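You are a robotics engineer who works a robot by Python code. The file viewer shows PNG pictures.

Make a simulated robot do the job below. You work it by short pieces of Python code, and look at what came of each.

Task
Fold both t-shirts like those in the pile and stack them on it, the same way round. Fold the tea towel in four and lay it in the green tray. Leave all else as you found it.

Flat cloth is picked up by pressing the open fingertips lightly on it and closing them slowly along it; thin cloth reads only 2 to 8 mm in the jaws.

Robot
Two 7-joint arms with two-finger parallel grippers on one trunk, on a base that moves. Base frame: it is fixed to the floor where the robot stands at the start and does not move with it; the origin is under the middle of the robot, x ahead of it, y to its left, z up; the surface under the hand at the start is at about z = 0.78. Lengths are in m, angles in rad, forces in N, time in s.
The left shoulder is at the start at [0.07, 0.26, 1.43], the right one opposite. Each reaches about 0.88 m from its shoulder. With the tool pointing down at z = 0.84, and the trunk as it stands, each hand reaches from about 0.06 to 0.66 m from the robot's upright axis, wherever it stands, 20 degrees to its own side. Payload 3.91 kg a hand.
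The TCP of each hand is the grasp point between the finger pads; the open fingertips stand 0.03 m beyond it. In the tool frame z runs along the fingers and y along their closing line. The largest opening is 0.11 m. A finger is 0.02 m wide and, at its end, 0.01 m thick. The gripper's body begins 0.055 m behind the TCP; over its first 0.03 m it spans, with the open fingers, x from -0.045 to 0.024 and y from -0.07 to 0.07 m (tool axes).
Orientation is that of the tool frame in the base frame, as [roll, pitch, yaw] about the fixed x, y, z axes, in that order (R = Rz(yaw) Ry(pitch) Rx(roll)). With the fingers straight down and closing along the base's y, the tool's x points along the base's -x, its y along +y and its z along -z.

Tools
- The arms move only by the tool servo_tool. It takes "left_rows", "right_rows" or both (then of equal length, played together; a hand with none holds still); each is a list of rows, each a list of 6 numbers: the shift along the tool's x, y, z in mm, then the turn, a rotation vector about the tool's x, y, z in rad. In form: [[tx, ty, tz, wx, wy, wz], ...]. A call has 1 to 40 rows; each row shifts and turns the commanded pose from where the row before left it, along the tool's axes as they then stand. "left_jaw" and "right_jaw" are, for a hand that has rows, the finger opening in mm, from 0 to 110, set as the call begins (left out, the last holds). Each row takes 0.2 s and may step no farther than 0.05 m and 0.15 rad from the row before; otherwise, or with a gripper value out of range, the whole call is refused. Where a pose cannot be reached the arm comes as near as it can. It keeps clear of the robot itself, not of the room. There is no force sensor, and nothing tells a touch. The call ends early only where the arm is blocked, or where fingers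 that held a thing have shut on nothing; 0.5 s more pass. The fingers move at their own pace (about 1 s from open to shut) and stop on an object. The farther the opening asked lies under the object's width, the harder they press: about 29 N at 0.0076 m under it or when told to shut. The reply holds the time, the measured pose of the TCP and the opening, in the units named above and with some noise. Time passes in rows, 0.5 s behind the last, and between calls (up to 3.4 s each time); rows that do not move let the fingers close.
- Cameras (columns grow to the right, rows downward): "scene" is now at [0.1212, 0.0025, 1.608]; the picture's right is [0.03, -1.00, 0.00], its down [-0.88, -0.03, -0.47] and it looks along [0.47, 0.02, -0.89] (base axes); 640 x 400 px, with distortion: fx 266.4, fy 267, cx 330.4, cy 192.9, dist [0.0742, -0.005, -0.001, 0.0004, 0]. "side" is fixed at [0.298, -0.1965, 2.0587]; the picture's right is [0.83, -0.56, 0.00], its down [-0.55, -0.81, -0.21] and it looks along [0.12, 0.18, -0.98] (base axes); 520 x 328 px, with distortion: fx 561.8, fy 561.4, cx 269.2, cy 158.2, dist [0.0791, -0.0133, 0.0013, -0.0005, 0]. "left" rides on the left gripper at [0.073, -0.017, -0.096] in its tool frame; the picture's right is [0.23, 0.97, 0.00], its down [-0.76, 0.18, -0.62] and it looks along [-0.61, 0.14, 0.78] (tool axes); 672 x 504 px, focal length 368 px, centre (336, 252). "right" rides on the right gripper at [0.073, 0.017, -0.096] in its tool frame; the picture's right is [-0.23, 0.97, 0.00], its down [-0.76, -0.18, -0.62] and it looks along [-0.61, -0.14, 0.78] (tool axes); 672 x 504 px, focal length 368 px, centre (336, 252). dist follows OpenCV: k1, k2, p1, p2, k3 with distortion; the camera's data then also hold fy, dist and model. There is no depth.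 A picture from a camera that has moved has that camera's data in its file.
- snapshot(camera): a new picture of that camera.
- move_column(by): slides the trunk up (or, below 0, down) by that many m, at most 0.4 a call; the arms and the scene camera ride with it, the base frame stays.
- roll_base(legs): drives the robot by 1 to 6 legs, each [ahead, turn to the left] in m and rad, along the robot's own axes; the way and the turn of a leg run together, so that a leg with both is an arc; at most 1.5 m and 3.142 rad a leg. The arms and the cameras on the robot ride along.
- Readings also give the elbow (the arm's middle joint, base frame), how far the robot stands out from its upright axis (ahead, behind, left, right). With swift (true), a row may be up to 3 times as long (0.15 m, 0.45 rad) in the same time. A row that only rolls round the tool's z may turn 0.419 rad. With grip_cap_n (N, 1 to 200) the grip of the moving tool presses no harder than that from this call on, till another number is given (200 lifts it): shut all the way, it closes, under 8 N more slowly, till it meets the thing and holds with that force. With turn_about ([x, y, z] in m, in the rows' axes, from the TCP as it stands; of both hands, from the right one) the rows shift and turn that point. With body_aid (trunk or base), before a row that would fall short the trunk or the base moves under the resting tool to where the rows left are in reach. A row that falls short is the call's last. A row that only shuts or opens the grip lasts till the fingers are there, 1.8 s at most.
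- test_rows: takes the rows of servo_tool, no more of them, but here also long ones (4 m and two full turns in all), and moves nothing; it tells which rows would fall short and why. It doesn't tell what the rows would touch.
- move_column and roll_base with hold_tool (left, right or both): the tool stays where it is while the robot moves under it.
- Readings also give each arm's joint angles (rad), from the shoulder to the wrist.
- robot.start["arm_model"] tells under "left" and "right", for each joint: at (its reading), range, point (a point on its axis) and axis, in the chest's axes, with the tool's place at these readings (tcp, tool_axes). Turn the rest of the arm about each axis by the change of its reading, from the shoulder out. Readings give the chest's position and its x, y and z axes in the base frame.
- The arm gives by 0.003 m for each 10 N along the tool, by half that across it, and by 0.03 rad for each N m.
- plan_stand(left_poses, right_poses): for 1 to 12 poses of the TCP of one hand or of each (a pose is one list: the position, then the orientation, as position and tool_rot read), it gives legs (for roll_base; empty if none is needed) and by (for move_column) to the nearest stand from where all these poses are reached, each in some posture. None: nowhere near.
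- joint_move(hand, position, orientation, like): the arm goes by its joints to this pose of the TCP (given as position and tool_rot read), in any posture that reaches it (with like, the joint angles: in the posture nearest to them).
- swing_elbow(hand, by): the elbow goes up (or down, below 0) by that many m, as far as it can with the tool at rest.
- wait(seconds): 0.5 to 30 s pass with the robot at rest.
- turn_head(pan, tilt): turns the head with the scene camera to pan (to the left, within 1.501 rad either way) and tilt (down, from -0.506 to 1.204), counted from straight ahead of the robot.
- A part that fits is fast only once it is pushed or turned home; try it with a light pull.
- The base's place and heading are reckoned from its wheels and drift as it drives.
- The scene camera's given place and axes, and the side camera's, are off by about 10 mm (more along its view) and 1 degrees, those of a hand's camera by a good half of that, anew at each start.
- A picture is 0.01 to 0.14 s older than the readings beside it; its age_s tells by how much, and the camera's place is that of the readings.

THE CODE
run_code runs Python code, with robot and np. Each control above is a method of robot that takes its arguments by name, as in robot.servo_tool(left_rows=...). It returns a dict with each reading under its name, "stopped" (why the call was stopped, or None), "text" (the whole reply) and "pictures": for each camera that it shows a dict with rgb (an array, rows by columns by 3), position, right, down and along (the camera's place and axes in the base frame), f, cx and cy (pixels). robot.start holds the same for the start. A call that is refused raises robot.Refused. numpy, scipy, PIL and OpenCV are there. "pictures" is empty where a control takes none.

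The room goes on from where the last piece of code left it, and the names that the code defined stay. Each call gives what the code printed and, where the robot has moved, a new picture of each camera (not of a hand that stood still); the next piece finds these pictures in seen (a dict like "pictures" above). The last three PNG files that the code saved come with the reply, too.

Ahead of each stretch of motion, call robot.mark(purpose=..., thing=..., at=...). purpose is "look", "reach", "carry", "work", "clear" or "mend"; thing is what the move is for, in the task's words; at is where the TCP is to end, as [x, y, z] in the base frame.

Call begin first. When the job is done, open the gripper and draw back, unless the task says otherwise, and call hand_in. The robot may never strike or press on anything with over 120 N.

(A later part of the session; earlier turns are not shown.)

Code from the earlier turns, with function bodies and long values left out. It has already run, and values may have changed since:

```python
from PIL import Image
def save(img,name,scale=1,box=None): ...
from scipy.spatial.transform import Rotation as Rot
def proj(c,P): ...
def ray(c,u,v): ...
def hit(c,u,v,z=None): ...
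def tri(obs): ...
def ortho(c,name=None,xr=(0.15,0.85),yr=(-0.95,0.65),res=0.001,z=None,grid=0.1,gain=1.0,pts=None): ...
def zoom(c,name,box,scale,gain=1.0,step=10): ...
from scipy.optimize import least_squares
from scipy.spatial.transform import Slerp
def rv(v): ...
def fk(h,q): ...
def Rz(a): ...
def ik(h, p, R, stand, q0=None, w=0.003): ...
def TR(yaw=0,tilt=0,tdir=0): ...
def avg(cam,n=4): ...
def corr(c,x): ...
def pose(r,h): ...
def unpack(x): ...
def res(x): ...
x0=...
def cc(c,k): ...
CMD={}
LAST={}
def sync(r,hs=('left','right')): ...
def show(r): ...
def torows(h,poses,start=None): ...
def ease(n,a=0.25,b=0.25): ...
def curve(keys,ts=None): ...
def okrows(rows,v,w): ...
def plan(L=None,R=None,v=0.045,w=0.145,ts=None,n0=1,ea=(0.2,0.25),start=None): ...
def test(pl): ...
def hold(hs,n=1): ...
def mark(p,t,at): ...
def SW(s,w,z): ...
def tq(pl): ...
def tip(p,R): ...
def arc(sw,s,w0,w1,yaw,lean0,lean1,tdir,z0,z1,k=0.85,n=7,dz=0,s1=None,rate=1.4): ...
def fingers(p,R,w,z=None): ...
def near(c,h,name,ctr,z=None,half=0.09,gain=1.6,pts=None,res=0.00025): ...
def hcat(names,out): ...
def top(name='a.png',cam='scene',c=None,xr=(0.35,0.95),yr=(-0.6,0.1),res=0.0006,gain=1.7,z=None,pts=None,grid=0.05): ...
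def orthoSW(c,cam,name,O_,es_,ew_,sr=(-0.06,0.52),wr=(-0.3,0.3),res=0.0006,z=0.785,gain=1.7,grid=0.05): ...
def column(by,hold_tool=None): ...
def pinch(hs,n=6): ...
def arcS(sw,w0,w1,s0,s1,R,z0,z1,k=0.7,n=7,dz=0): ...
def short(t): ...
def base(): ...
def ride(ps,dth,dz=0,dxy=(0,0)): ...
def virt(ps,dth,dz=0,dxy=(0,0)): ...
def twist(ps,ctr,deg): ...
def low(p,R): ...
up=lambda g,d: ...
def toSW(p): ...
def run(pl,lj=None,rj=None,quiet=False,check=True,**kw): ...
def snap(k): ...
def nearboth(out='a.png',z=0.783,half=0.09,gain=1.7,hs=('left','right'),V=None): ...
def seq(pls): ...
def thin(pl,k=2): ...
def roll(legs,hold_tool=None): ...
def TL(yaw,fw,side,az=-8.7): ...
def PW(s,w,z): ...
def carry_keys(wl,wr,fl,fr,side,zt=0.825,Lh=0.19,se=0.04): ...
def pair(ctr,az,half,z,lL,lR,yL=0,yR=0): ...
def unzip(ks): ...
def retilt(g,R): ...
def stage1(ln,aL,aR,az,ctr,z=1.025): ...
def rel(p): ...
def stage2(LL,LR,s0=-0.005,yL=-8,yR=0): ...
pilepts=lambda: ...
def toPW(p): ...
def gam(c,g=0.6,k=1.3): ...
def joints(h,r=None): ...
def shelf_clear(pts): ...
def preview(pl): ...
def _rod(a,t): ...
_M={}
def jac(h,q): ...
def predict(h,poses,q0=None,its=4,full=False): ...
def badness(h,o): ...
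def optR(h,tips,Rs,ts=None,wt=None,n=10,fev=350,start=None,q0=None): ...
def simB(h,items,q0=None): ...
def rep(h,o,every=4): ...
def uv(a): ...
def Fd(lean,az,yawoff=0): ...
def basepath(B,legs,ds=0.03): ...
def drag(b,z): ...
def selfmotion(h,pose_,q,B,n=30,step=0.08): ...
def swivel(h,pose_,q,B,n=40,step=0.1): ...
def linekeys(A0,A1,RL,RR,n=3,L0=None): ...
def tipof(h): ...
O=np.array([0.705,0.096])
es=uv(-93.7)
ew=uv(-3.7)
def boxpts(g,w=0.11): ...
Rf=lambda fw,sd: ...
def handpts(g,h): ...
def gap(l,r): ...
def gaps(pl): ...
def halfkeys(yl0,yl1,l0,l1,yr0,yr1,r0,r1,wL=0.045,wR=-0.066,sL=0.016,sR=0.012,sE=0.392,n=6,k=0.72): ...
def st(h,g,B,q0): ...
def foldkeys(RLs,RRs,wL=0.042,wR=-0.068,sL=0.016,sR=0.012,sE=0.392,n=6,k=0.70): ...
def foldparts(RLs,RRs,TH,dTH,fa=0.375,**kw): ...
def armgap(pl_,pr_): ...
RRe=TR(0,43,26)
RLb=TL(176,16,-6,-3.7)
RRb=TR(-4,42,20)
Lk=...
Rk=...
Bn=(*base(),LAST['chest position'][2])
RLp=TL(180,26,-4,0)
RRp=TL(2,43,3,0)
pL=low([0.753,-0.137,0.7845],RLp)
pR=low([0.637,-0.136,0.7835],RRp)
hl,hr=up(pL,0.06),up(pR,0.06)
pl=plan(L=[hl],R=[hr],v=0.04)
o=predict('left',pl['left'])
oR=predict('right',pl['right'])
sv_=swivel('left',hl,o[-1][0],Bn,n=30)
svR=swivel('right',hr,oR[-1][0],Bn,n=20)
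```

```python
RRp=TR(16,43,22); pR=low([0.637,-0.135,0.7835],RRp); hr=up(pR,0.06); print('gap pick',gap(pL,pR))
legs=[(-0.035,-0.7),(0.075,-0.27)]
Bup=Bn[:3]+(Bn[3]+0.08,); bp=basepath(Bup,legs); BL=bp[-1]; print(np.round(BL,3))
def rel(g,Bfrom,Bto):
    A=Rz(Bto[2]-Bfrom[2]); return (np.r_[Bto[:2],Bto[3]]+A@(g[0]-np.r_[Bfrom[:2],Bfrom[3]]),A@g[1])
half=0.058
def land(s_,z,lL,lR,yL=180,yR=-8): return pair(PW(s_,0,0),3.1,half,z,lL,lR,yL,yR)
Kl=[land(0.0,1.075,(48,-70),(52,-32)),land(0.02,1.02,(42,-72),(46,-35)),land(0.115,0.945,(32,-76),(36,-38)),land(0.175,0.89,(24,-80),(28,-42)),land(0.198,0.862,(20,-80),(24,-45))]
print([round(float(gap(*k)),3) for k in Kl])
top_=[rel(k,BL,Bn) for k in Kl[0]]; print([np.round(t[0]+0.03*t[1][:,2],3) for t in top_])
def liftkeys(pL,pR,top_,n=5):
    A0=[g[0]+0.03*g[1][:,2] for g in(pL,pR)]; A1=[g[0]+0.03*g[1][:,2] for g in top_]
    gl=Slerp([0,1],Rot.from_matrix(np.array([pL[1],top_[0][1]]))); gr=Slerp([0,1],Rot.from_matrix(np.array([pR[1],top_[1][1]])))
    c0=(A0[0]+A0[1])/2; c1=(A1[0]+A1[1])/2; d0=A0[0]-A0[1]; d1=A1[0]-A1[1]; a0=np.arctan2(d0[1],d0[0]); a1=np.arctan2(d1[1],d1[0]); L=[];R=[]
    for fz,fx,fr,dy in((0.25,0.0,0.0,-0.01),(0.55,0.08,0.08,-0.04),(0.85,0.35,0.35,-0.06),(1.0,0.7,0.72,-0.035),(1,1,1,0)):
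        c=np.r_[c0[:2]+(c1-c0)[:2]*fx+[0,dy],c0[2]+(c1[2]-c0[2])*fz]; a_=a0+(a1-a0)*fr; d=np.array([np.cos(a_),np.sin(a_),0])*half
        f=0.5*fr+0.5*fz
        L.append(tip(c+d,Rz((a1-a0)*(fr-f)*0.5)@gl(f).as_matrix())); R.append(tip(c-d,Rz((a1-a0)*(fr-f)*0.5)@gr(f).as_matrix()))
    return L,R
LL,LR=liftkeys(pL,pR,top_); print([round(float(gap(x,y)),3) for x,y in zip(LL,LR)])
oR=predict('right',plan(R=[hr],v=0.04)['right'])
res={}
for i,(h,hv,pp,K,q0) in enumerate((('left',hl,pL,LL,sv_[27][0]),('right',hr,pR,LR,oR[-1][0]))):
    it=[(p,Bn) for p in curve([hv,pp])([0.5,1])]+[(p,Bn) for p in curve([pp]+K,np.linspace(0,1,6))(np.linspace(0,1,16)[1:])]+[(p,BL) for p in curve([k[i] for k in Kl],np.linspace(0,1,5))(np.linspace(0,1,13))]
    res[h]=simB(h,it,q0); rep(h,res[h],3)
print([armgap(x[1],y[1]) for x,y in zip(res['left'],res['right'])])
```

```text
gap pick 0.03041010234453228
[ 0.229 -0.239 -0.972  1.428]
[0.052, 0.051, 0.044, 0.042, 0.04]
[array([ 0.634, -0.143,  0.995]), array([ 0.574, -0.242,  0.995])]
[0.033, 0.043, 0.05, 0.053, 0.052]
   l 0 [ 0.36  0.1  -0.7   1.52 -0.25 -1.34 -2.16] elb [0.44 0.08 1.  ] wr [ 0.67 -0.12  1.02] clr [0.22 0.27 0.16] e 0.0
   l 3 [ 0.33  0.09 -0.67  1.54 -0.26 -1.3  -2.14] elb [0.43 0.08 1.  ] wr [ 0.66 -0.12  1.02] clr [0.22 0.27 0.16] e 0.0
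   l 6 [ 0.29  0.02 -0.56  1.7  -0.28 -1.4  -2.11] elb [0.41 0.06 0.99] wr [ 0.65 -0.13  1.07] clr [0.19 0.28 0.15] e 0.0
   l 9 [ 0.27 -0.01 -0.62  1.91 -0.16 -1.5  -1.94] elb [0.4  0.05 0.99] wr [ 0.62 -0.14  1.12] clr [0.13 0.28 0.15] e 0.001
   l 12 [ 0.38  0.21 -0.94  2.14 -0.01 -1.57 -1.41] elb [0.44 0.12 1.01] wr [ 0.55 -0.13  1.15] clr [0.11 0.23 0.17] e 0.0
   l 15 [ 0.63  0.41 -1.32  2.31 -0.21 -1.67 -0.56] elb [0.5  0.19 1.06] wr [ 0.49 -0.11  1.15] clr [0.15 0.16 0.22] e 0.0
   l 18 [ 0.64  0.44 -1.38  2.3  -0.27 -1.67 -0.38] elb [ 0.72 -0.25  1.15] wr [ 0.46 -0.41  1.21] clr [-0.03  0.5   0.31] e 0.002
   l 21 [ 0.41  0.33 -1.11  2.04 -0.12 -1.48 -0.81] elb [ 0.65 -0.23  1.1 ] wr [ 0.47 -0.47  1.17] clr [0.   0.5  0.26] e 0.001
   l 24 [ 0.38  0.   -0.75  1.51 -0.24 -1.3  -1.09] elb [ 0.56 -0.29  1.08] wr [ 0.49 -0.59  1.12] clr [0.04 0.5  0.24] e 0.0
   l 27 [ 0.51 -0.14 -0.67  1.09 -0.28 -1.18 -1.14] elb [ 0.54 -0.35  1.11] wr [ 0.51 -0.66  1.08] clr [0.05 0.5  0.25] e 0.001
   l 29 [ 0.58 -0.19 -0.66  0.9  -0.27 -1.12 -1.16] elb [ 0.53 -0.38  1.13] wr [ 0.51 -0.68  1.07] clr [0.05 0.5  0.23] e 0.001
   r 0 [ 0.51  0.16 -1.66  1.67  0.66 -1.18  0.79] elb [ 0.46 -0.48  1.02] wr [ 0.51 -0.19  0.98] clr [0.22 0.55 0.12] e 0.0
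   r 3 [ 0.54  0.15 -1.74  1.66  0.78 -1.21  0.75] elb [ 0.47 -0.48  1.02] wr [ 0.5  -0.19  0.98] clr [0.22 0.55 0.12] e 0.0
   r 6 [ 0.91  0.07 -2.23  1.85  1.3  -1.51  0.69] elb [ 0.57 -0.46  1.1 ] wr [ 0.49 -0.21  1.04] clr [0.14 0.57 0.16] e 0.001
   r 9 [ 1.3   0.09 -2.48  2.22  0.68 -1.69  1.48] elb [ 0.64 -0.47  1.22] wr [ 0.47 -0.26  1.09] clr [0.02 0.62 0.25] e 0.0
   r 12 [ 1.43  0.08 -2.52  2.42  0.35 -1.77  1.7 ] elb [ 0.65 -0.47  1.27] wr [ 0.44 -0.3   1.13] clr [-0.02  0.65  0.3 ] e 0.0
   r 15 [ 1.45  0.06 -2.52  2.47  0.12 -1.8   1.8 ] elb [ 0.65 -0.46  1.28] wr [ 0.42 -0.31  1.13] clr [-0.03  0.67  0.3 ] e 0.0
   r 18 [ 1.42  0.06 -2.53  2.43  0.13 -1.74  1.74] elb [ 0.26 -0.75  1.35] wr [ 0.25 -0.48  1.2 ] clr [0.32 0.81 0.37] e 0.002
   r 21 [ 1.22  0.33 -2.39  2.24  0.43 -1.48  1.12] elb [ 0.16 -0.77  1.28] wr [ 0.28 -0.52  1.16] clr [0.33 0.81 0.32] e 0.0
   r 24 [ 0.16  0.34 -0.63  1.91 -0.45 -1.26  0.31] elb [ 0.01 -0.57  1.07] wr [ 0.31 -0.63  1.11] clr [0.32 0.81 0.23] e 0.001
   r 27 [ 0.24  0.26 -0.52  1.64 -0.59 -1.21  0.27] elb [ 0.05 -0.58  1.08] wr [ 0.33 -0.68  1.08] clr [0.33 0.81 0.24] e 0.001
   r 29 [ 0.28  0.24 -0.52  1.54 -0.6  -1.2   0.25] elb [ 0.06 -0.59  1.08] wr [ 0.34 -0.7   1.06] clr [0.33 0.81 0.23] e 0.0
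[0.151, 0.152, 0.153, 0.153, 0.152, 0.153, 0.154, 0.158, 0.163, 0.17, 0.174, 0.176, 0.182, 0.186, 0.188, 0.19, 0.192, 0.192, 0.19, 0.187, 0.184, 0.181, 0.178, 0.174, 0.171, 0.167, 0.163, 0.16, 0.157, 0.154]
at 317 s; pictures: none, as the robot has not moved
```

```python
legs=[(-0.07,-0.62),(0.09,-0.31)]
DZU=0.08; Bup=Bn[:3]+(Bn[3]+DZU,); bp=basepath(Bup,legs); BL=bp[-1]; print(np.round(BL,3))
svR=swivel('right',hr,oR[-1][0],Bn,n=25); rep('right',svR,4)
def simF(h,poses,B,q):
    sv={k:LAST[k] for k in('chest axes','chest position')}
    try:
        LAST['chest axes']=Rz(B[2]).T.tolist(); LAST['chest position']=[B[0],B[1]+0.003,B[3]]
        return predict(h,poses,q)
    finally: LAST.update(sv)
LS=[(0.0,1.075),(0.02,1.02),(0.115,0.945),(0.175,0.89),(0.198,0.862)]
def build(x):
    x=x.reshape(2,5,2); out=[]
    tp=[land(s_,z,(0,0),(0,0)) for s_,z in LS]; tops=[rel(k,BL,Bn) for k in tp[0]]
    A0=[g[0]+0.03*g[1][:,2] for g in(pL,pR)]; A1=[g[0]+0.03*g[1][:,2] for g in tops]
    c0=(A0[0]+A0[1])/2; c1=(A1[0]+A1[1])/2; d1=A1[0]-A1[1]; a1=np.arctan2(d1[1],d1[0])
    for i,(pp,y0,y1) in enumerate(((pL,180,180),(pR,16,-8))):
        sg=1-2*i; K=[pp]
        for j,(fz,fx,fr,dy) in enumerate(((0.45,0.05,0.05,-0.03),(0.9,0.45,0.45,-0.055),(1,1,1,0))):
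            c=np.r_[c0[:2]+(c1-c0)[:2]*fx+[0,dy],c0[2]+(c1[2]-c0[2])*fz]; a_=a1*fr; d=np.array([np.cos(a_),np.sin(a_),0])*half
            K.append(tip(c+sg*d,TR(np.degrees(a_)+y0+(y1-y0)*fz,*x[i,j])))
        T=[rel(K[-1],Bn,BL)]; mid=TR(3.1+y1,*x[i,3]); end=TR(3.1+y1,*x[i,4]); g=Slerp([0,2,4],Rot.from_matrix(np.array([T[0][1],mid,end])))
        for j in(1,2,3,4): T.append(tip(tp[j][i][0]+0.03*tp[j][i][1][:,2],g([0,0.7,2,3.3,4][j]).as_matrix()))
        out.append((K,T))
    return out
def evalx(x,q0s,verbose=False):
    B_=build(x); r=[]; P={}
    for i,h in enumerate(('left','right')):
        K,T=B_[i]; p1=curve([(hl,hr)[i],K[0]])([1])+curve(K,np.linspace(0,1,4))(np.linspace(0,1,10)[1:]); p2=curve(T,np.linspace(0,1,5))(np.linspace(0,1,7))
        o=simF(h,p1,Bn,q0s[i]); o+=simF(h,p2,BL,o[-1][0]); P[h]=(p1+p2,o); rg=_M[h][7]
        for q,pts,n in o:
            m=np.minimum(q-rg[:,0],rg[:,1]-q)
            r+=[6*max(0,-1.28-q[5]),4*np.linalg.norm(np.maximum(0,np.array([.15,.1,.5,.1,.3,.3,.3])-m)),40*max(0,0.06-shelf_clear(pts)[0]),30*max(0,n-0.003),0.15*(q[2]+0.6)]
        if verbose: rep(h,o,2)
    gs=[gap(a_,b_) for a_,b_ in zip(P['left'][0],P['right'][0])]; ag=[armgap(a_[1],b_[1]) for a_,b_ in zip(P['left'][1],P['right'][1])]
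    if verbose: print(np.round(gs,3),ag)
    X=x.reshape(2,5,2)
    return np.r_[r,40*np.maximum(0,0.036-np.array(gs)),20*np.maximum(0,0.15-np.array(ag)),0.06*np.maximum(0,X[:,4,0]-28),0.02*np.maximum(0,X[:,:4,0].ravel()-65),0.002*(x-x0)]
x0=np.array([[[42,-8],[58,-12],[65,-15],[45,-72],[26,-80]],[[55,28],[66,30],[68,28],[48,-35],[28,-42]]],float).ravel()
q0s=[sv_[27][0],svR[16][0]]
import time; t0=time.time()
s=least_squares(lambda x:evalx(x,q0s),x0,diff_step=None,x_scale=10,jac=lambda x:np.array([(evalx(x+np.eye(20)[k]*1.5,q0s)-f0)/1.5 for f0 in[evalx(x,q0s)] for k in range(20)]).T,max_nfev=12)
print(time.time()-t0,s.cost,np.round(s.x.reshape(2,5,2))); _=evalx(s.x,q0s,True); xopt=s.x
```

```text
[ 0.209 -0.237 -0.932  1.428]
   r 0 [ 0.57  0.16 -1.71  1.75  0.73 -1.28  0.77] elb [ 0.48 -0.48  1.03] wr [ 0.51 -0.19  1.01] clr [0.21 0.55 0.15] e 0
   r 4 [ 0.43  0.13 -1.56  1.74  0.86 -1.22  0.47] elb [ 0.44 -0.47  1.  ] wr [ 0.51 -0.19  1.01] clr [0.24 0.55 0.14] e 0
   r 8 [ 0.27  0.07 -1.36  1.73  0.92 -1.13  0.18] elb [ 0.39 -0.45  0.98] wr [ 0.5  -0.19  1.01] clr [0.26 0.55 0.14] e 0
   r 12 [ 0.1  -0.02 -1.13  1.74  0.9  -1.04 -0.07] elb [ 0.33 -0.42  0.97] wr [ 0.5  -0.19  1.01] clr [0.26 0.55 0.13] e 0
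   r 16 [-0.05 -0.14 -0.9   1.74  0.82 -0.94 -0.3 ] elb [ 0.28 -0.37  0.98] wr [ 0.5  -0.19  1.01] clr [0.26 0.54 0.14] e 0
   r 20 [-0.18 -0.3  -0.68  1.76  0.71 -0.86 -0.52] elb [ 0.24 -0.32  0.99] wr [ 0.5  -0.19  1.01] clr [0.26 0.53 0.15] e 0
   r 24 [-0.29 -0.49 -0.47  1.77  0.58 -0.78 -0.73] elb [ 0.21 -0.26  1.03] wr [ 0.5  -0.19  1.01] clr [0.26 0.53 0.18] e 0
7.784022092819214 1.710774257428462 [[[ 73. -75.]
  [ 47. -34.]
  [ 67. -37.]
  [ 49. -72.]
  [ 15. -38.]]

 [[ 65.  40.]
  [ 65.  26.]
  [ 56.  23.]
  [ 35. -41.]
  [ 27. -20.]]]
   l 0 [ 0.37  0.11 -0.77  1.43 -0.21 -1.24 -2.13] elb [0.44 0.09 1.  ] wr [ 0.67 -0.12  0.99] clr [0.22 0.26 0.15] e 0.0
   l 2 [ 0.3  -0.05  0.12  1.3  -1.24 -0.74 -1.96] elb [0.42 0.05 1.  ] wr [0.69 0.   0.98] clr [0.22 0.28 0.13] e 0.0
   l 4 [ 0.26 -0.1   0.19  1.51 -1.36 -0.65 -1.68] elb [0.41 0.04 0.99] wr [0.66 0.   1.01] clr [0.23 0.28 0.15] e 0.0
   l 6 [ 0.11 -0.12 -0.29  2.04 -0.71 -1.33 -1.66] elb [0.35 0.01 0.98] wr [ 0.58 -0.1   1.12] clr [0.13 0.28 0.14] e 0.0
   l 8 [-0.13 -0.17 -0.1   2.21 -0.82 -1.03 -1.42] elb [0.26 0.   0.97] wr [ 0.52 -0.06  1.1 ] clr [0.17 0.28 0.13] e 0.0
   l 10 [-0.25 -0.12 -0.03  2.27 -0.82 -0.82 -1.26] elb [ 0.39 -0.11  1.06] wr [ 0.51 -0.36  1.16] clr [0.09 0.46 0.22] e 0.0
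   l 12 [-0.26 -0.36 -0.13  2.02 -0.22 -0.92 -2.07] elb [ 0.31 -0.17  1.08] wr [ 0.49 -0.42  1.12] clr [0.09 0.49 0.24] e 0.0
   l 14 [ 0.26 -0.36 -0.51  1.26  0.68 -0.99 -2.31] elb [ 0.41 -0.32  1.1 ] wr [ 0.47 -0.61  1.09] clr [0.09 0.49 0.25] e 0.0
   l 16 [ 0.78 -0.37 -0.75  0.45 -0.15 -1.12 -1.22] elb [ 0.49 -0.44  1.2 ] wr [ 0.48 -0.72  1.07] clr [0.08 0.49 0.24] e 0.001
   r 0 [-0.07 -0.12 -0.85  1.57  0.6  -0.8  -0.09] elb [ 0.28 -0.38  0.97] wr [ 0.5  -0.19  0.95] clr [0.28 0.55 0.11] e 0.001
   r 2 [-0.16  0.04 -0.66  1.83  0.07 -0.68  0.35] elb [ 0.24 -0.45  0.97] wr [ 0.49 -0.26  0.97] clr [0.28 0.62 0.12] e 0.0
   r 4 [-0.23  0.14 -0.6   2.06 -0.   -0.67  0.4 ] elb [ 0.22 -0.49  0.97] wr [ 0.47 -0.31  1.01] clr [0.28 0.67 0.13] e 0.001
   r 6 [-0.38  0.07 -0.58  2.3   0.24 -0.77 -0.16] elb [ 0.16 -0.46  0.99] wr [ 0.43 -0.33  1.07] clr [0.25 0.68 0.15] e 0.001
   r 8 [-0.46 -0.15 -0.53  2.42  0.35 -0.99 -0.85] elb [ 0.14 -0.38  1.  ] wr [ 0.42 -0.32  1.11] clr [0.23 0.66 0.16] e 0.0
   r 10 [-0.54 -0.36 -0.47  2.44  0.37 -1.04 -1.28] elb [ 0.07 -0.23  1.11] wr [ 0.24 -0.47  1.2 ] clr [0.35 0.61 0.27] e 0.0
   r 12 [-0.35 -0.37 -0.4   2.22  0.7  -1.09 -1.52] elb [ 0.1  -0.28  1.09] wr [ 0.27 -0.52  1.15] clr [0.33 0.65 0.25] e 0.0
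   r 14 [-0.01 -0.35  0.03  1.79  0.35 -1.25 -1.33] elb [ 0.16 -0.39  1.07] wr [ 0.31 -0.66  1.09] clr [0.34 0.74 0.23] e 0.0
   r 16 [ 0.16 -0.36  0.3   1.55  0.06 -1.29 -1.23] elb [ 0.19 -0.44  1.08] wr [ 0.31 -0.73  1.06] clr [0.36 0.79 0.22] e 0.0
[0.03  0.052 0.079 0.115 0.108 0.096 0.078 0.074 0.075 0.085 0.085 0.073 0.055 0.031 0.035 0.035 0.036] [0.153, 0.206, 0.264, 0.317, 0.298, 0.269, 0.234, 0.23, 0.236, 0.252, 0.251, 0.234, 0.205, 0.132, 0.131, 0.153, 0.153]
at 317 s; pictures: none, as the robot has not moved
```

```python
x1=np.array([[[42,-20],[56,-28],[62,-30],[44,-72],[24,-74]],[[54,34],[60,36],[58,36],[40,-25],[27,-30]]],float).ravel()
q0s=[sv_[27][0],svR[13][0]]
r_=evalx(x1,q0s,True); print(0.5*np.sum(r_**2))
```

```text
l 0 [ 0.37  0.11 -0.77  1.43 -0.21 -1.24 -2.13] elb [0.44 0.09 1.  ] wr [ 0.67 -0.12  0.99] clr [0.22 0.26 0.15] e 0.0
   l 2 [ 0.35  0.19 -0.83  1.66 -0.12 -1.21 -2.09] elb [0.43 0.11 1.  ] wr [ 0.63 -0.12  1.03] clr [0.22 0.24 0.16] e 0.001
   l 4 [ 0.31  0.22 -0.86  1.87  0.01 -1.19 -2.01] elb [0.42 0.13 1.  ] wr [ 0.6  -0.11  1.07] clr [0.19 0.22 0.16] e 0.0
   l 6 [ 0.26  0.24 -0.97  2.06  0.37 -1.14 -2.  ] elb [0.39 0.13 0.99] wr [ 0.56 -0.11  1.1 ] clr [0.16 0.22 0.15] e 0.001
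   l 8 [ 0.1   0.27 -0.91  2.22  0.45 -1.08 -1.81] elb [0.34 0.14 0.98] wr [ 0.51 -0.08  1.1 ] clr [0.18 0.2  0.14] e 0.0
   l 10 [ 0.02  0.35 -0.9   2.31  0.45 -1.01 -1.62] elb [ 0.56 -0.09  1.06] wr [ 0.49 -0.37  1.18] clr [0.05 0.45 0.22] e 0.0
   l 12 [ 0.08  0.2  -0.9   2.02  0.51 -1.06 -1.73] elb [ 0.53 -0.15  1.05] wr [ 0.48 -0.43  1.13] clr [0.07 0.49 0.21] e 0.0
   l 14 [ 0.32 -0.13 -0.72  1.35  0.26 -1.09 -1.67] elb [ 0.49 -0.29  1.08] wr [ 0.48 -0.6   1.08] clr [0.08 0.49 0.23] e 0.0
   l 16 [ 0.51 -0.29 -0.56  0.88  0.12 -1.05 -1.65] elb [ 0.48 -0.37  1.13] wr [ 0.5  -0.67  1.06] clr [0.09 0.49 0.23] e 0.001
   r 0 [ 0.03 -0.03 -1.01  1.57  0.64 -0.86  0.08] elb [ 0.31 -0.41  0.97] wr [ 0.5  -0.19  0.95] clr [0.28 0.55 0.11] e 0.001
   r 2 [-0.04  0.08 -0.89  1.84  0.41 -0.87  0.27] elb [ 0.28 -0.46  0.97] wr [ 0.5  -0.24  0.99] clr [0.28 0.6  0.13] e 0.002
   r 4 [-0.08  0.23 -0.81  2.1   0.21 -0.92  0.43] elb [ 0.27 -0.52  0.97] wr [ 0.48 -0.3   1.04] clr [0.25 0.66 0.13] e 0.001
   r 6 [-0.1   0.4  -0.78  2.34  0.13 -0.96  0.46] elb [ 0.27 -0.58  0.99] wr [ 0.46 -0.35  1.08] clr [0.22 0.71 0.15] e 0.0
   r 8 [-0.15  0.35 -0.75  2.42  0.13 -1.06  0.05] elb [ 0.25 -0.56  0.99] wr [ 0.44 -0.35  1.11] clr [0.21 0.71 0.15] e 0.0
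   r 10 [-0.19  0.31 -0.71  2.44  0.12 -1.09 -0.16] elb [-0.06 -0.46  1.06] wr [ 0.22 -0.51  1.19] clr [0.37 0.82 0.22] e 0.0
   r 12 [-0.02  0.42 -0.76  2.23 -0.04 -1.11  0.13] elb [-0.06 -0.54  1.07] wr [ 0.25 -0.55  1.14] clr [0.36 0.82 0.23] e 0.0
   r 14 [ 0.27  0.44 -0.67  1.78 -0.65 -1.    0.61] elb [-0.   -0.63  1.1 ] wr [ 0.29 -0.67  1.09] clr [0.35 0.82 0.25] e 0.0
   r 16 [ 0.38  0.38 -0.67  1.51 -0.73 -0.97  0.59] elb [ 0.04 -0.64  1.1 ] wr [ 0.32 -0.71  1.06] clr [0.35 0.82 0.22] e 0.0
[0.03  0.032 0.025 0.025 0.03  0.048 0.057 0.064 0.076 0.09  0.09  0.081 0.066 0.047 0.047 0.043 0.041] [0.153, 0.155, 0.16, 0.169, 0.189, 0.211, 0.222, 0.225, 0.237, 0.257, 0.257, 0.244, 0.221, 0.19, 0.179, 0.171, 0.165]
0.3412085571526086
at 317 s; pictures: none, as the robot has not moved
```

```python
pl=plan(L=[hl],R=[hr],v=0.04); print(gaps(pl)); preview(pl)
mark('reach','teal t-shirt',pL[0]); run(pl,lj=50,rj=50)
r=robot.swing_elbow(hand='left',by=float(1.003-LAST['left_elbow'][2])); show(r)
print(r['text'][:0])
```

```text
[0.051 0.046 0.041 0.038 0.032 0.03 ]
  left q [ 1.11  0.23 -1.68  1.52 -1.03 -0.83 -0.47] elbow [0.61 0.12 1.18] clear shelf/rack/table [0.053 0.239 0.211] q6 min -0.83
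  right q [ 0.57  0.15 -1.7   1.75  0.73 -1.28  0.77] elbow [ 0.48 -0.48  1.03] clear shelf/rack/table [0.212 0.549 0.148] q6 min -1.28
t 319.1 stopped None base [0.2109, -0.1952, -0.002] chest z 1.3483
  left [ 0.7488 -0.1346  0.8757] w 0.0505 err [-0.   0.2 -0.1] [ 0.002 -0.003 -0.002] elbow [0.614, 0.1219, 1.177] q [ 1.11  0.23 -1.68  1.52 -1.03 -0.84 -0.48]
  right [ 0.6251 -0.1409  0.8728] w 0.0498 err [-0.1  0.   0.6] [-0.002  0.002  0.   ] elbow [0.481, -0.484, 1.027] q [ 0.57  0.15 -1.7   1.74  0.72 -1.28  0.77]
t 321.4 stopped None base [0.2109, -0.1952, -0.002] chest z 1.3479
  left [ 0.7489 -0.134   0.8753] w 0.0505 err [ 0.1  0.8 -0.5] [ 0.001 -0.001 -0.002] elbow [0.45, 0.083, 1.009] q [ 0.4   0.1  -0.63  1.58 -0.62 -1.4  -1.86]
  right [ 0.6251 -0.1405  0.8723] w 0.0498 err [-0.1  0.4  0.1] [-0.002  0.003  0.   ] elbow [0.48, -0.484, 1.027] q [ 0.57  0.16 -1.7   1.74  0.72 -1.28  0.77]
at 321 s; pictures: scene, right, left, side
```

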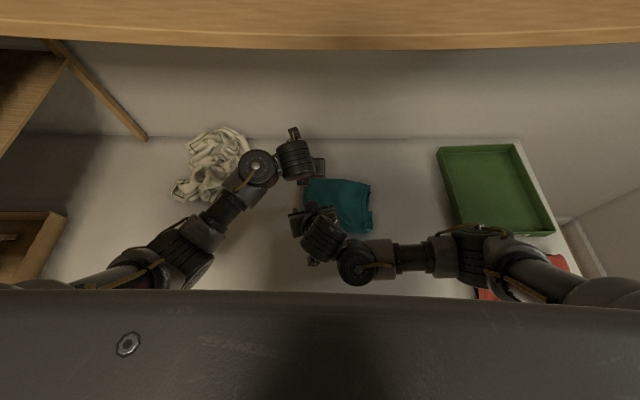

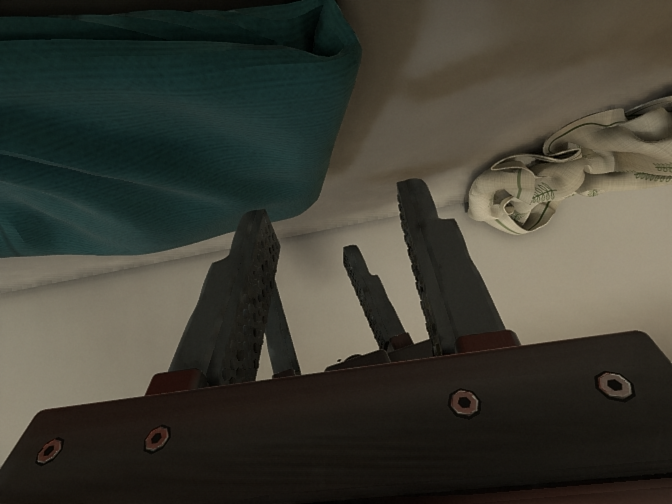

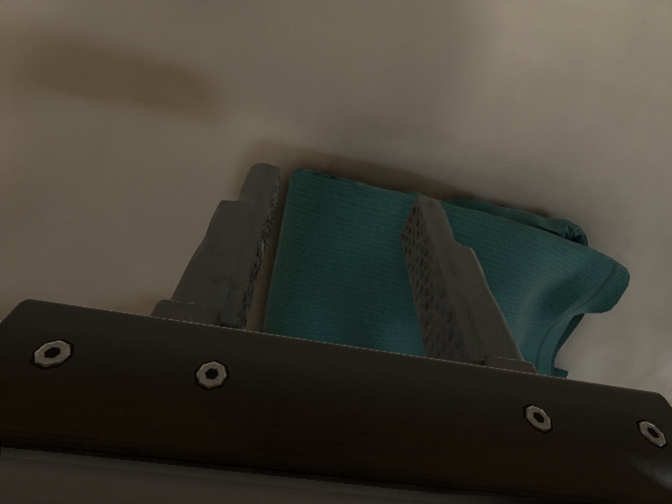

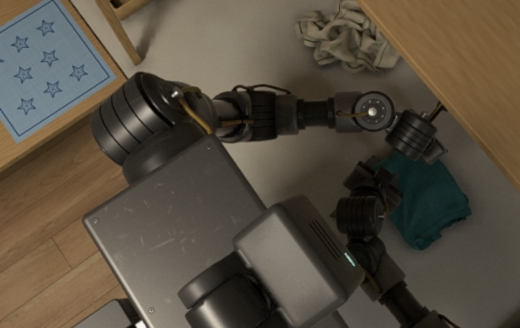

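```python
r=robot.swing_elbow(hand='right',by=-0.055); show(r)
cl_=cc(avg('left',3),'left'); cr_=cc(avg('right',3),'right')
for z in(0.79,0.80): print(z,'L far corner',np.round(hit(cl_,293,172,z),3),'edge',np.round(hit(cl_,278,250,z),3),np.round(hit(cl_,264,328,z),3),'| R',np.round(hit(cr_,360,45,z),3),np.round(hit(cr_,343,130,z),3),np.round(hit(cr_,322,190,z),3))
print(tri([(cl_,293,172),(cr_,312,206)]))
nearboth('b.png',gain=2.8,half=0.07,z=0.796)
```

```text
t 322.6 stopped None base [0.2109, -0.1952, -0.002] chest z 1.3484
  left [ 0.7482 -0.134   0.876 ] w 0.0505 err [-0.6  0.8  0.2] [ 0.001 -0.003 -0.003] elbow [0.45, 0.084, 1.01] q [ 0.4   0.1  -0.63  1.58 -0.62 -1.4  -1.86]
  right [ 0.6241 -0.14    0.8728] w 0.0498 err [-1.1  0.9  0.6] [-0.002  0.003  0.002] elbow [0.355, -0.432, 0.977] q [ 0.17  0.01 -1.22  1.72  0.91 -1.08  0.02]
0.79 L far corner [ 0.767 -0.117  0.79 ] edge [ 0.724 -0.116  0.79 ] [ 0.678 -0.116  0.79 ] | R [ 0.627 -0.11   0.79 ] [ 0.69  -0.107  0.79 ] [ 0.779 -0.11   0.79 ]
0.8 L far corner [ 0.767 -0.116  0.8  ] edge [ 0.727 -0.115  0.8  ] [ 0.682 -0.115  0.8  ] | R [ 0.615 -0.115  0.8  ] [ 0.672 -0.112  0.8  ] [ 0.752 -0.115  0.8  ]
(array([ 0.7678, -0.1191,  0.8051]), [0.003346806889094211, 0.003346806889094159])
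at 323 s; pictures: scene, side, b.png
```

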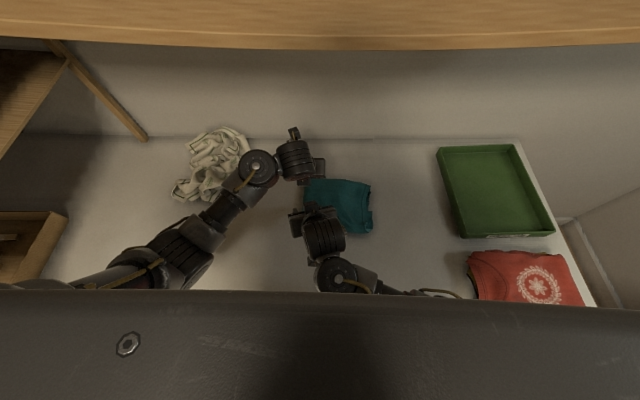

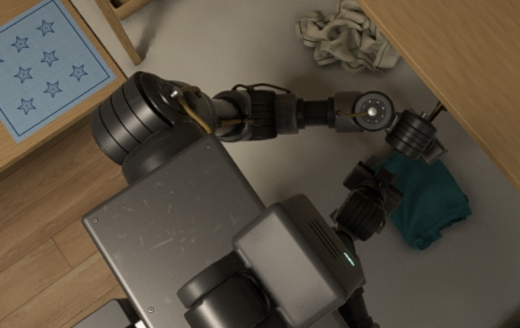

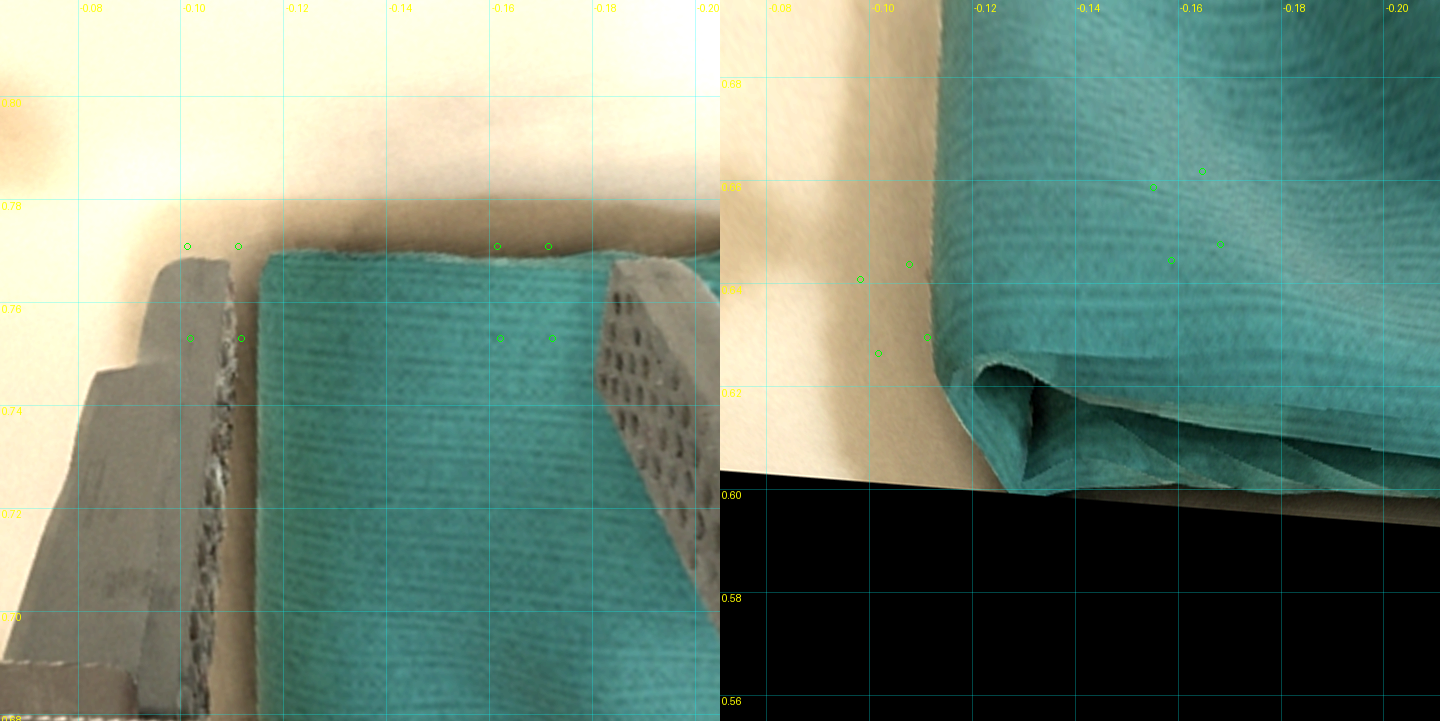

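```python
pL=low([0.750,-0.1355,0.7835],RLp); pR=low([0.634,-0.134,0.783],RRp)
pl=plan(L=[pL],R=[pR],v=0.02); print(gaps(pl)); preview(pl)
mark('reach','teal t-shirt',pL[0]); run(pl)
d_=np.array([0,-0.006,0])
run(plan(L=[(pL[0]+d_,pL[1])],R=[(pR[0]+d_,pR[1])],n0=7),lj=0,rj=0,grip_cap_n=7.5,quiet=True); run(hold(['left','right'],2),lj=0,rj=0,grip_cap_n=28)
Image.fromarray(np.hstack([gam(snap('left'),0.7,1.8)['rgb'][40:340,150:650],gam(snap('right'),0.7,1.8)['rgb'][40:340,30:530]])).resize((1600,480),Image.BICUBIC).save('b.png')
```

```text
[0.03  0.031 0.031 0.031]
  left q [ 0.45  0.18 -0.87  1.42 -0.44 -1.2  -1.82] elbow [0.46 0.11 1.02] clear shelf/rack/table [0.204 0.245 0.15 ] q6 min -1.36
  right q [ 0.11  0.02 -1.14  1.55  0.67 -0.9   0.22] elbow [ 0.33 -0.43  0.97] clear shelf/rack/table [0.271 0.548 0.105] q6 min -1.04
t 323.8 stopped None base [0.2109, -0.1952, -0.002] chest z 1.3489
  left [ 0.7456 -0.133   0.8172] w 0.0503 err [-0.2  0.3  2.4] [-0.002 -0.008 -0.   ] elbow [0.464, 0.109, 1.02] q [ 0.46  0.18 -0.88  1.43 -0.44 -1.2  -1.81]
  right [ 0.622  -0.1394  0.8169] w 0.05 err [-0.2  0.5  5.2] [-0.002 -0.013 -0.001] elbow [0.334, -0.432, 0.974] q [ 0.11  0.01 -1.15  1.56  0.7  -0.9   0.19]
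t 329.5 stopped None base [0.2109, -0.1952, -0.002] chest z 1.3486
  left [ 0.7457 -0.1379  0.8175] w 0.0077 err [-0.1  1.4  2.7] [-0.003 -0.009  0.001] elbow [0.463, 0.105, 1.018] q [ 0.45  0.17 -0.88  1.42 -0.41 -1.21 -1.83]
  right [ 0.6229 -0.1446  0.8161] w 0.0087 err [0.7 1.3 4.4] [ 0.007 -0.01   0.   ] elbow [0.331, -0.438, 0.973] q [ 0.1   0.03 -1.13  1.57  0.67 -0.89  0.21]
at 330 s; pictures: scene, right, left, side, b.png
```

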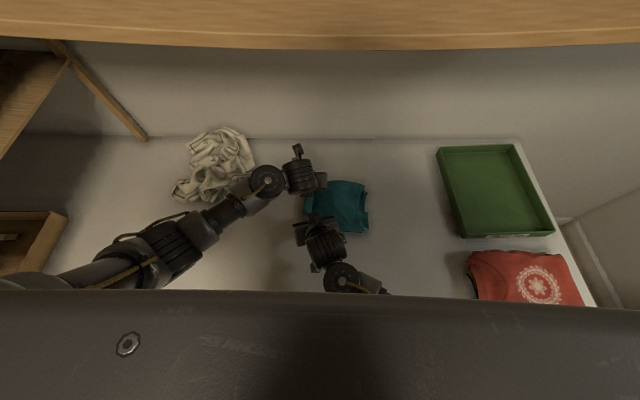

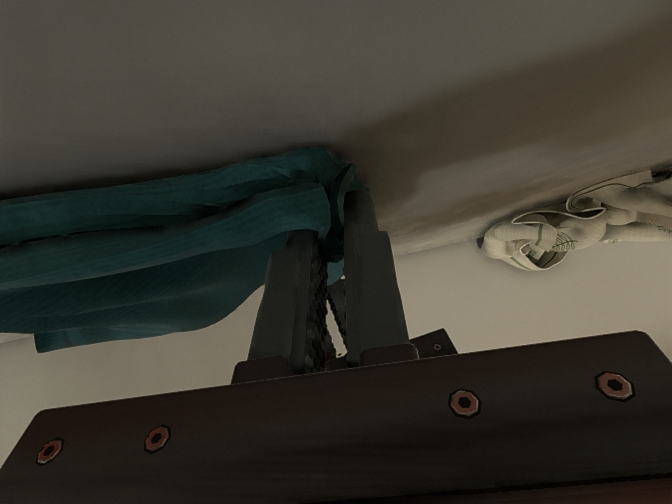

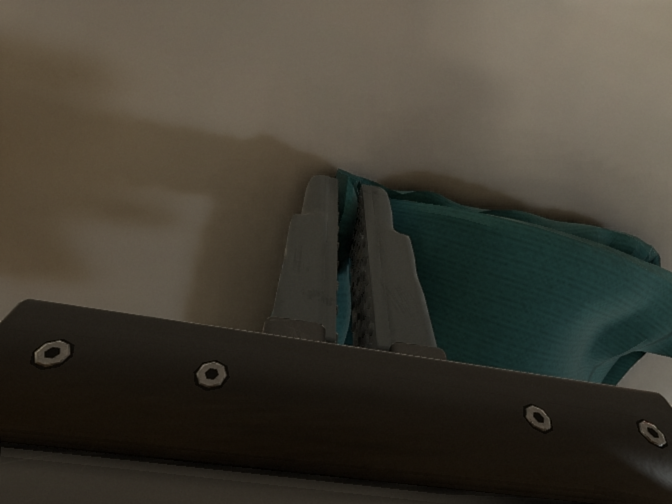

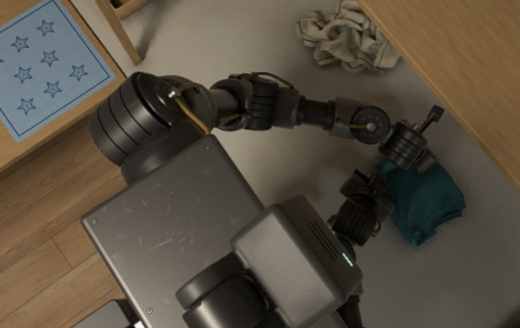

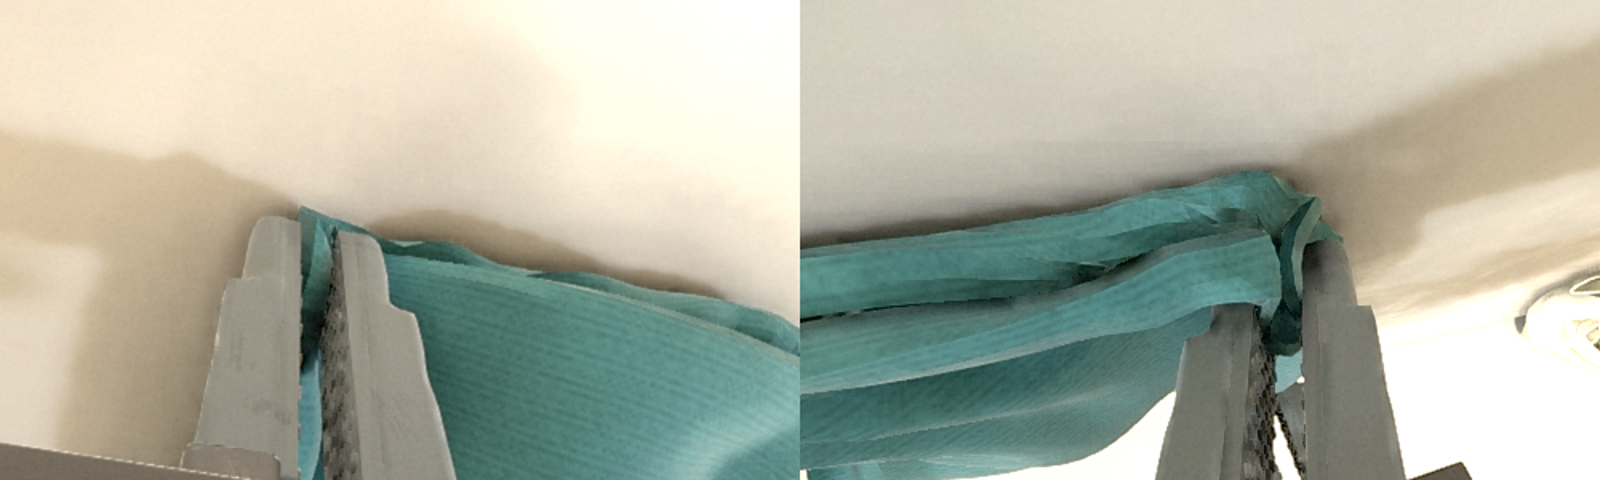

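```python
Bn=(*base(),LAST['chest position'][2])
pL,pR=CMD['left'],CMD['right']
x1=np.array([[[38,-22],[55,-28],[62,-30],[44,-72],[24,-74]],[[54,30],[60,34],[58,36],[40,-25],[27,-30]]],float).ravel()
Bu=build(x1)
pl=plan(L=Bu[0][0][1:],R=Bu[1][0][1:],v=0.028,w=0.11,ts=[0,0.3,0.64,1]); print(len(pl['left']),gaps(pl)); preview(pl)
mark('carry','teal t-shirt',PW(0.198,0.058,0.89)); run(pl)
Image.fromarray(np.hstack([gam(snap('left'),0.7,1.8)['rgb'],gam(snap('right'),0.7,1.8)['rgb']])).save('b.png')
zoom(gam(avg('scene',3),0.7,1.8),'a.png',(220,100,480,300),5,step=20)
```

```text
20 [0.031 0.032 0.035 0.034 0.036 0.029 0.03  0.037 0.043 0.05  0.057 0.058 0.061 0.066 0.072 0.077 0.082 0.087 0.089 0.09 ]
  left q [ 0.16  0.44 -1.12  2.31  0.66 -1.01 -1.6 ] elbow [0.35 0.2  1.  ] clear shelf/rack/table [0.157 0.146 0.152] q6 min -1.23
  right q [-0.08  0.38 -0.94  2.44  0.47 -1.09 -0.32] elbow [ 0.27 -0.57  0.99] clear shelf/rack/table [0.215 0.555 0.106] q6 min -1.09
t 334.1 stopped None base [0.2109, -0.1952, -0.002] chest z 1.348
  left [ 0.6264 -0.1319  1.01  ] w 0.0068 err [ 0.   0.7 -0.1] [ 0.003  0.001 -0.   ] elbow [0.349, 0.199, 1.0] q [ 0.16  0.44 -1.12  2.32  0.68 -1.01 -1.62]
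  right [ 0.5642 -0.2564  1.0118] w 0.0078 err [-0.3  1.  -0.1] [-0.004 -0.003 -0.003] elbow [0.262, -0.567, 0.985] q [-0.1   0.36 -0.94  2.45  0.51 -1.09 -0.38]
at 335 s; pictures: scene, right, left, side, b.png, a.png
```

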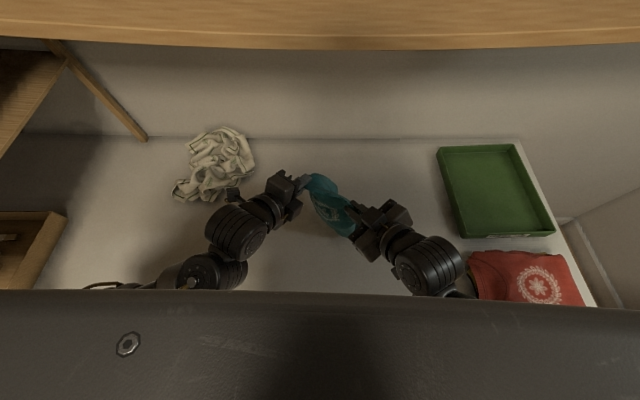

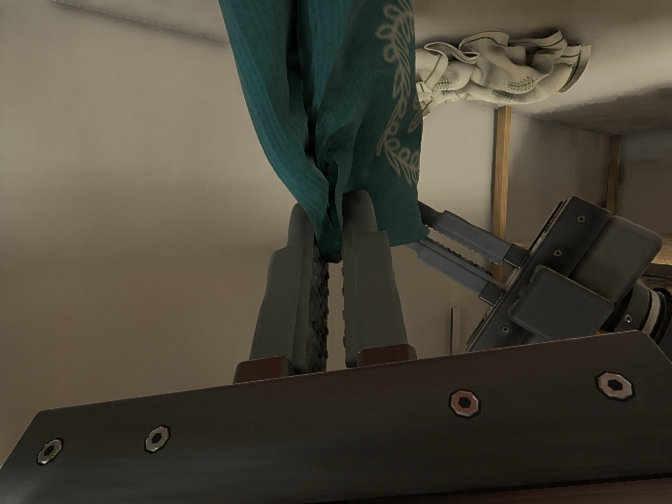

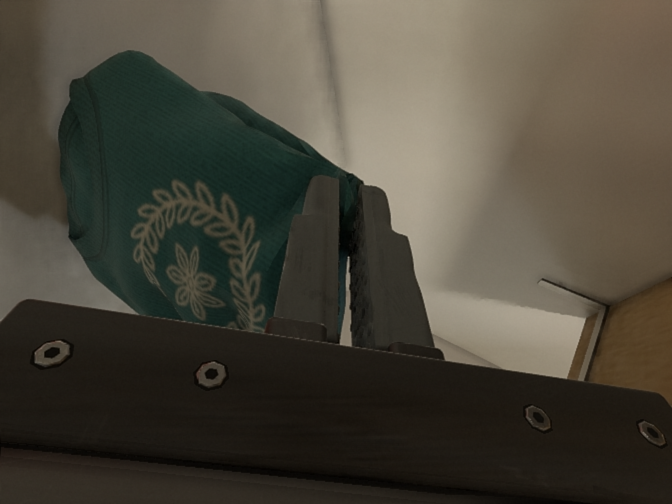

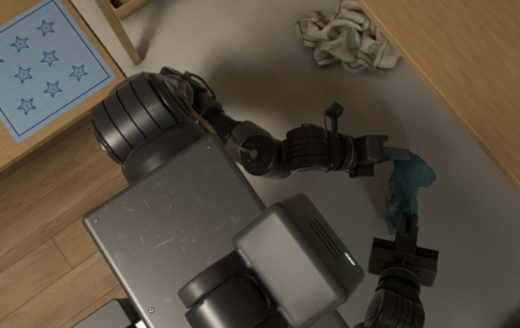

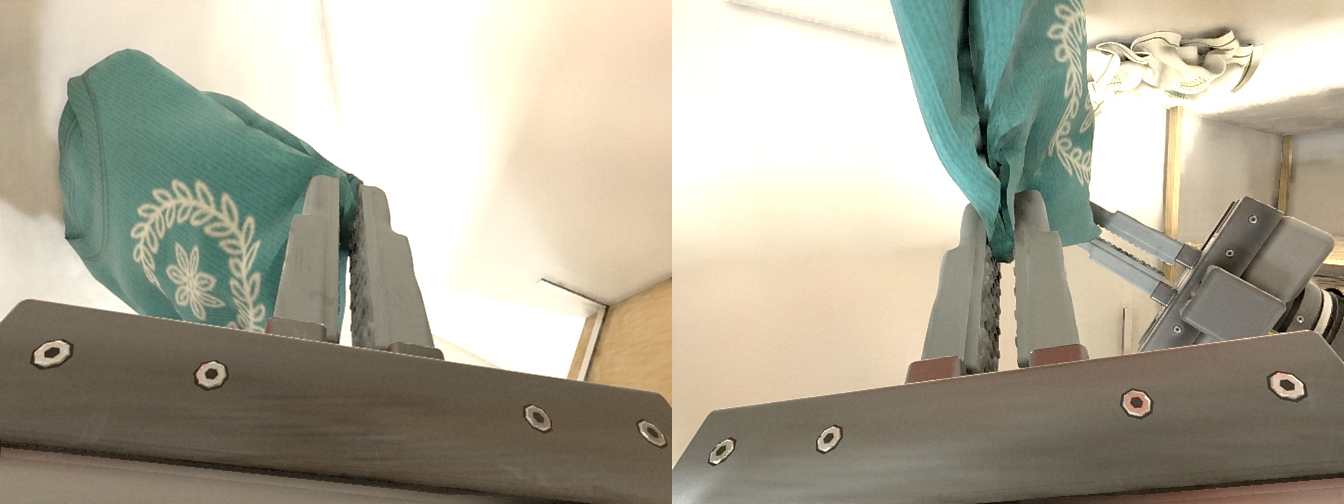

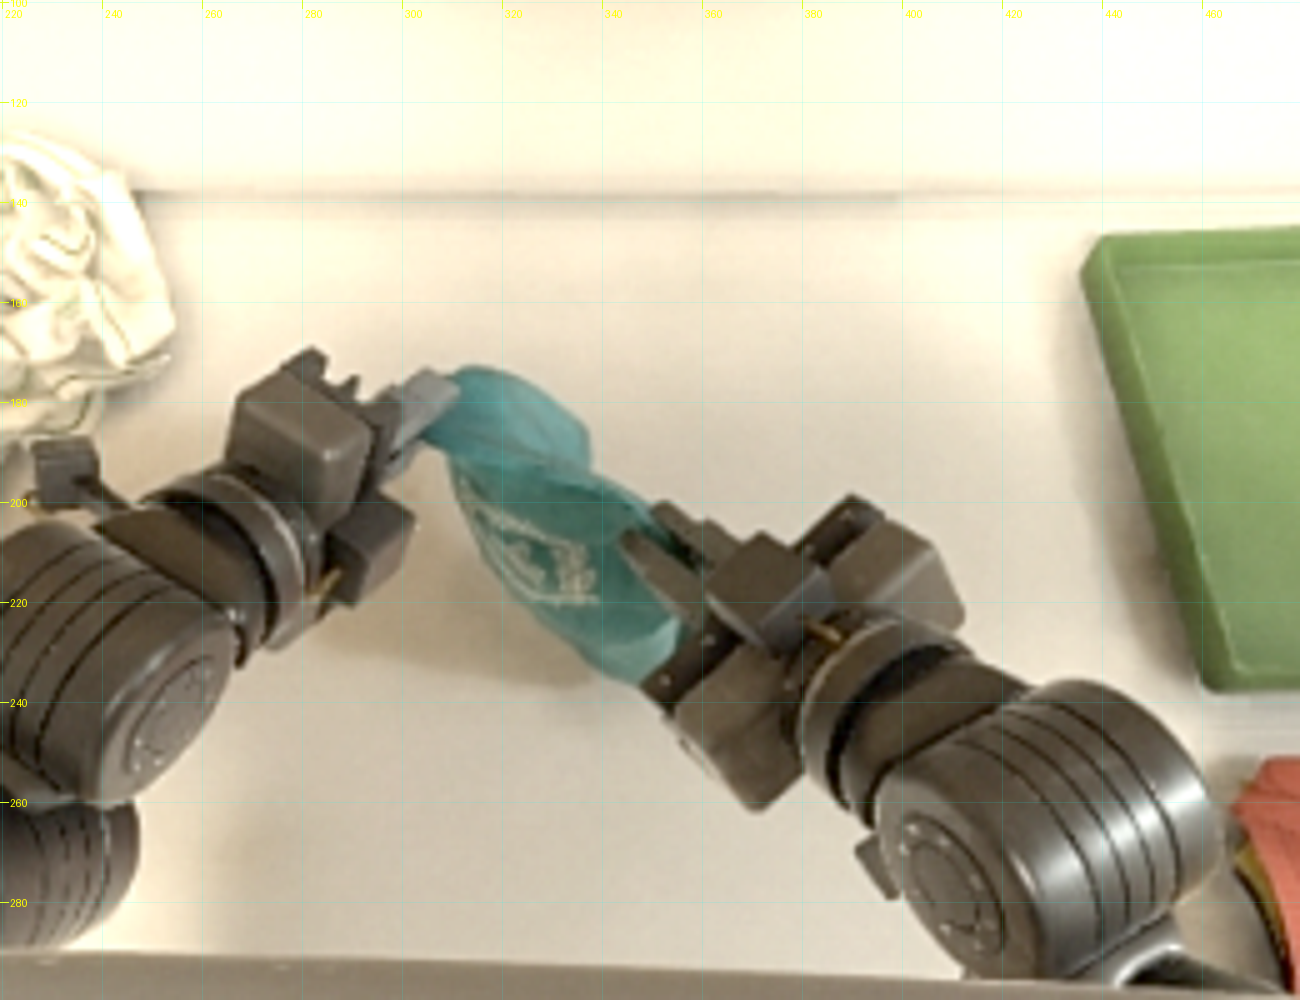

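```python
Bn=(*base(),LAST['chest position'][2])
ptsL=joints('left'); ptsR=joints('right')
def movepts(pts,Bf,Bt):
    A=Rz(Bt[2]-Bf[2]); return (pts-np.r_[Bf[:2],Bf[3]])@A.T+np.r_[Bt[:2],Bt[3]]
for legs in ([(-0.07,-0.62),(0.09,-0.31)],[(-0.12,-0.62),(0.10,-0.31)],[(-0.13,-0.7),(0.11,-0.25)]):
    bp=basepath(Bn[:3]+(Bn[3]+0.075,),legs)
    print(np.round(bp[-1],3),np.round(np.min([shelf_clear(movepts(ptsL,Bn,b)) for b in bp],0),3),'R elbow',np.round(movepts(ptsR,Bn,bp[-1])[3],2),'tips',np.round(movepts(np.array([tipof('left'),tipof('right')]),Bn,bp[-1]),3).tolist())
top('a.png','scene',avg('scene',4),xr=(0.4,0.95),yr=(-0.9,-0.45),gain=2.0,res=0.0005,z=0.83,pts=pilepts())
```

```text
[ 0.209 -0.237 -0.932  1.423] [0.035 0.162 0.235] R elbow [-0.06 -0.5   1.06] tips [[0.511, -0.559, 1.071], [0.395, -0.565, 1.071]]
[ 0.17  -0.229 -0.932  1.423] [0.072 0.161 0.235] R elbow [-0.1  -0.49  1.06] tips [[0.471, -0.551, 1.071], [0.355, -0.557, 1.071]]
[ 0.166 -0.232 -0.952  1.423] [0.074 0.163 0.235] R elbow [-0.11 -0.49  1.06] tips [[0.461, -0.56, 1.071], [0.345, -0.564, 1.071]]
at 335 s; pictures: a.png
```

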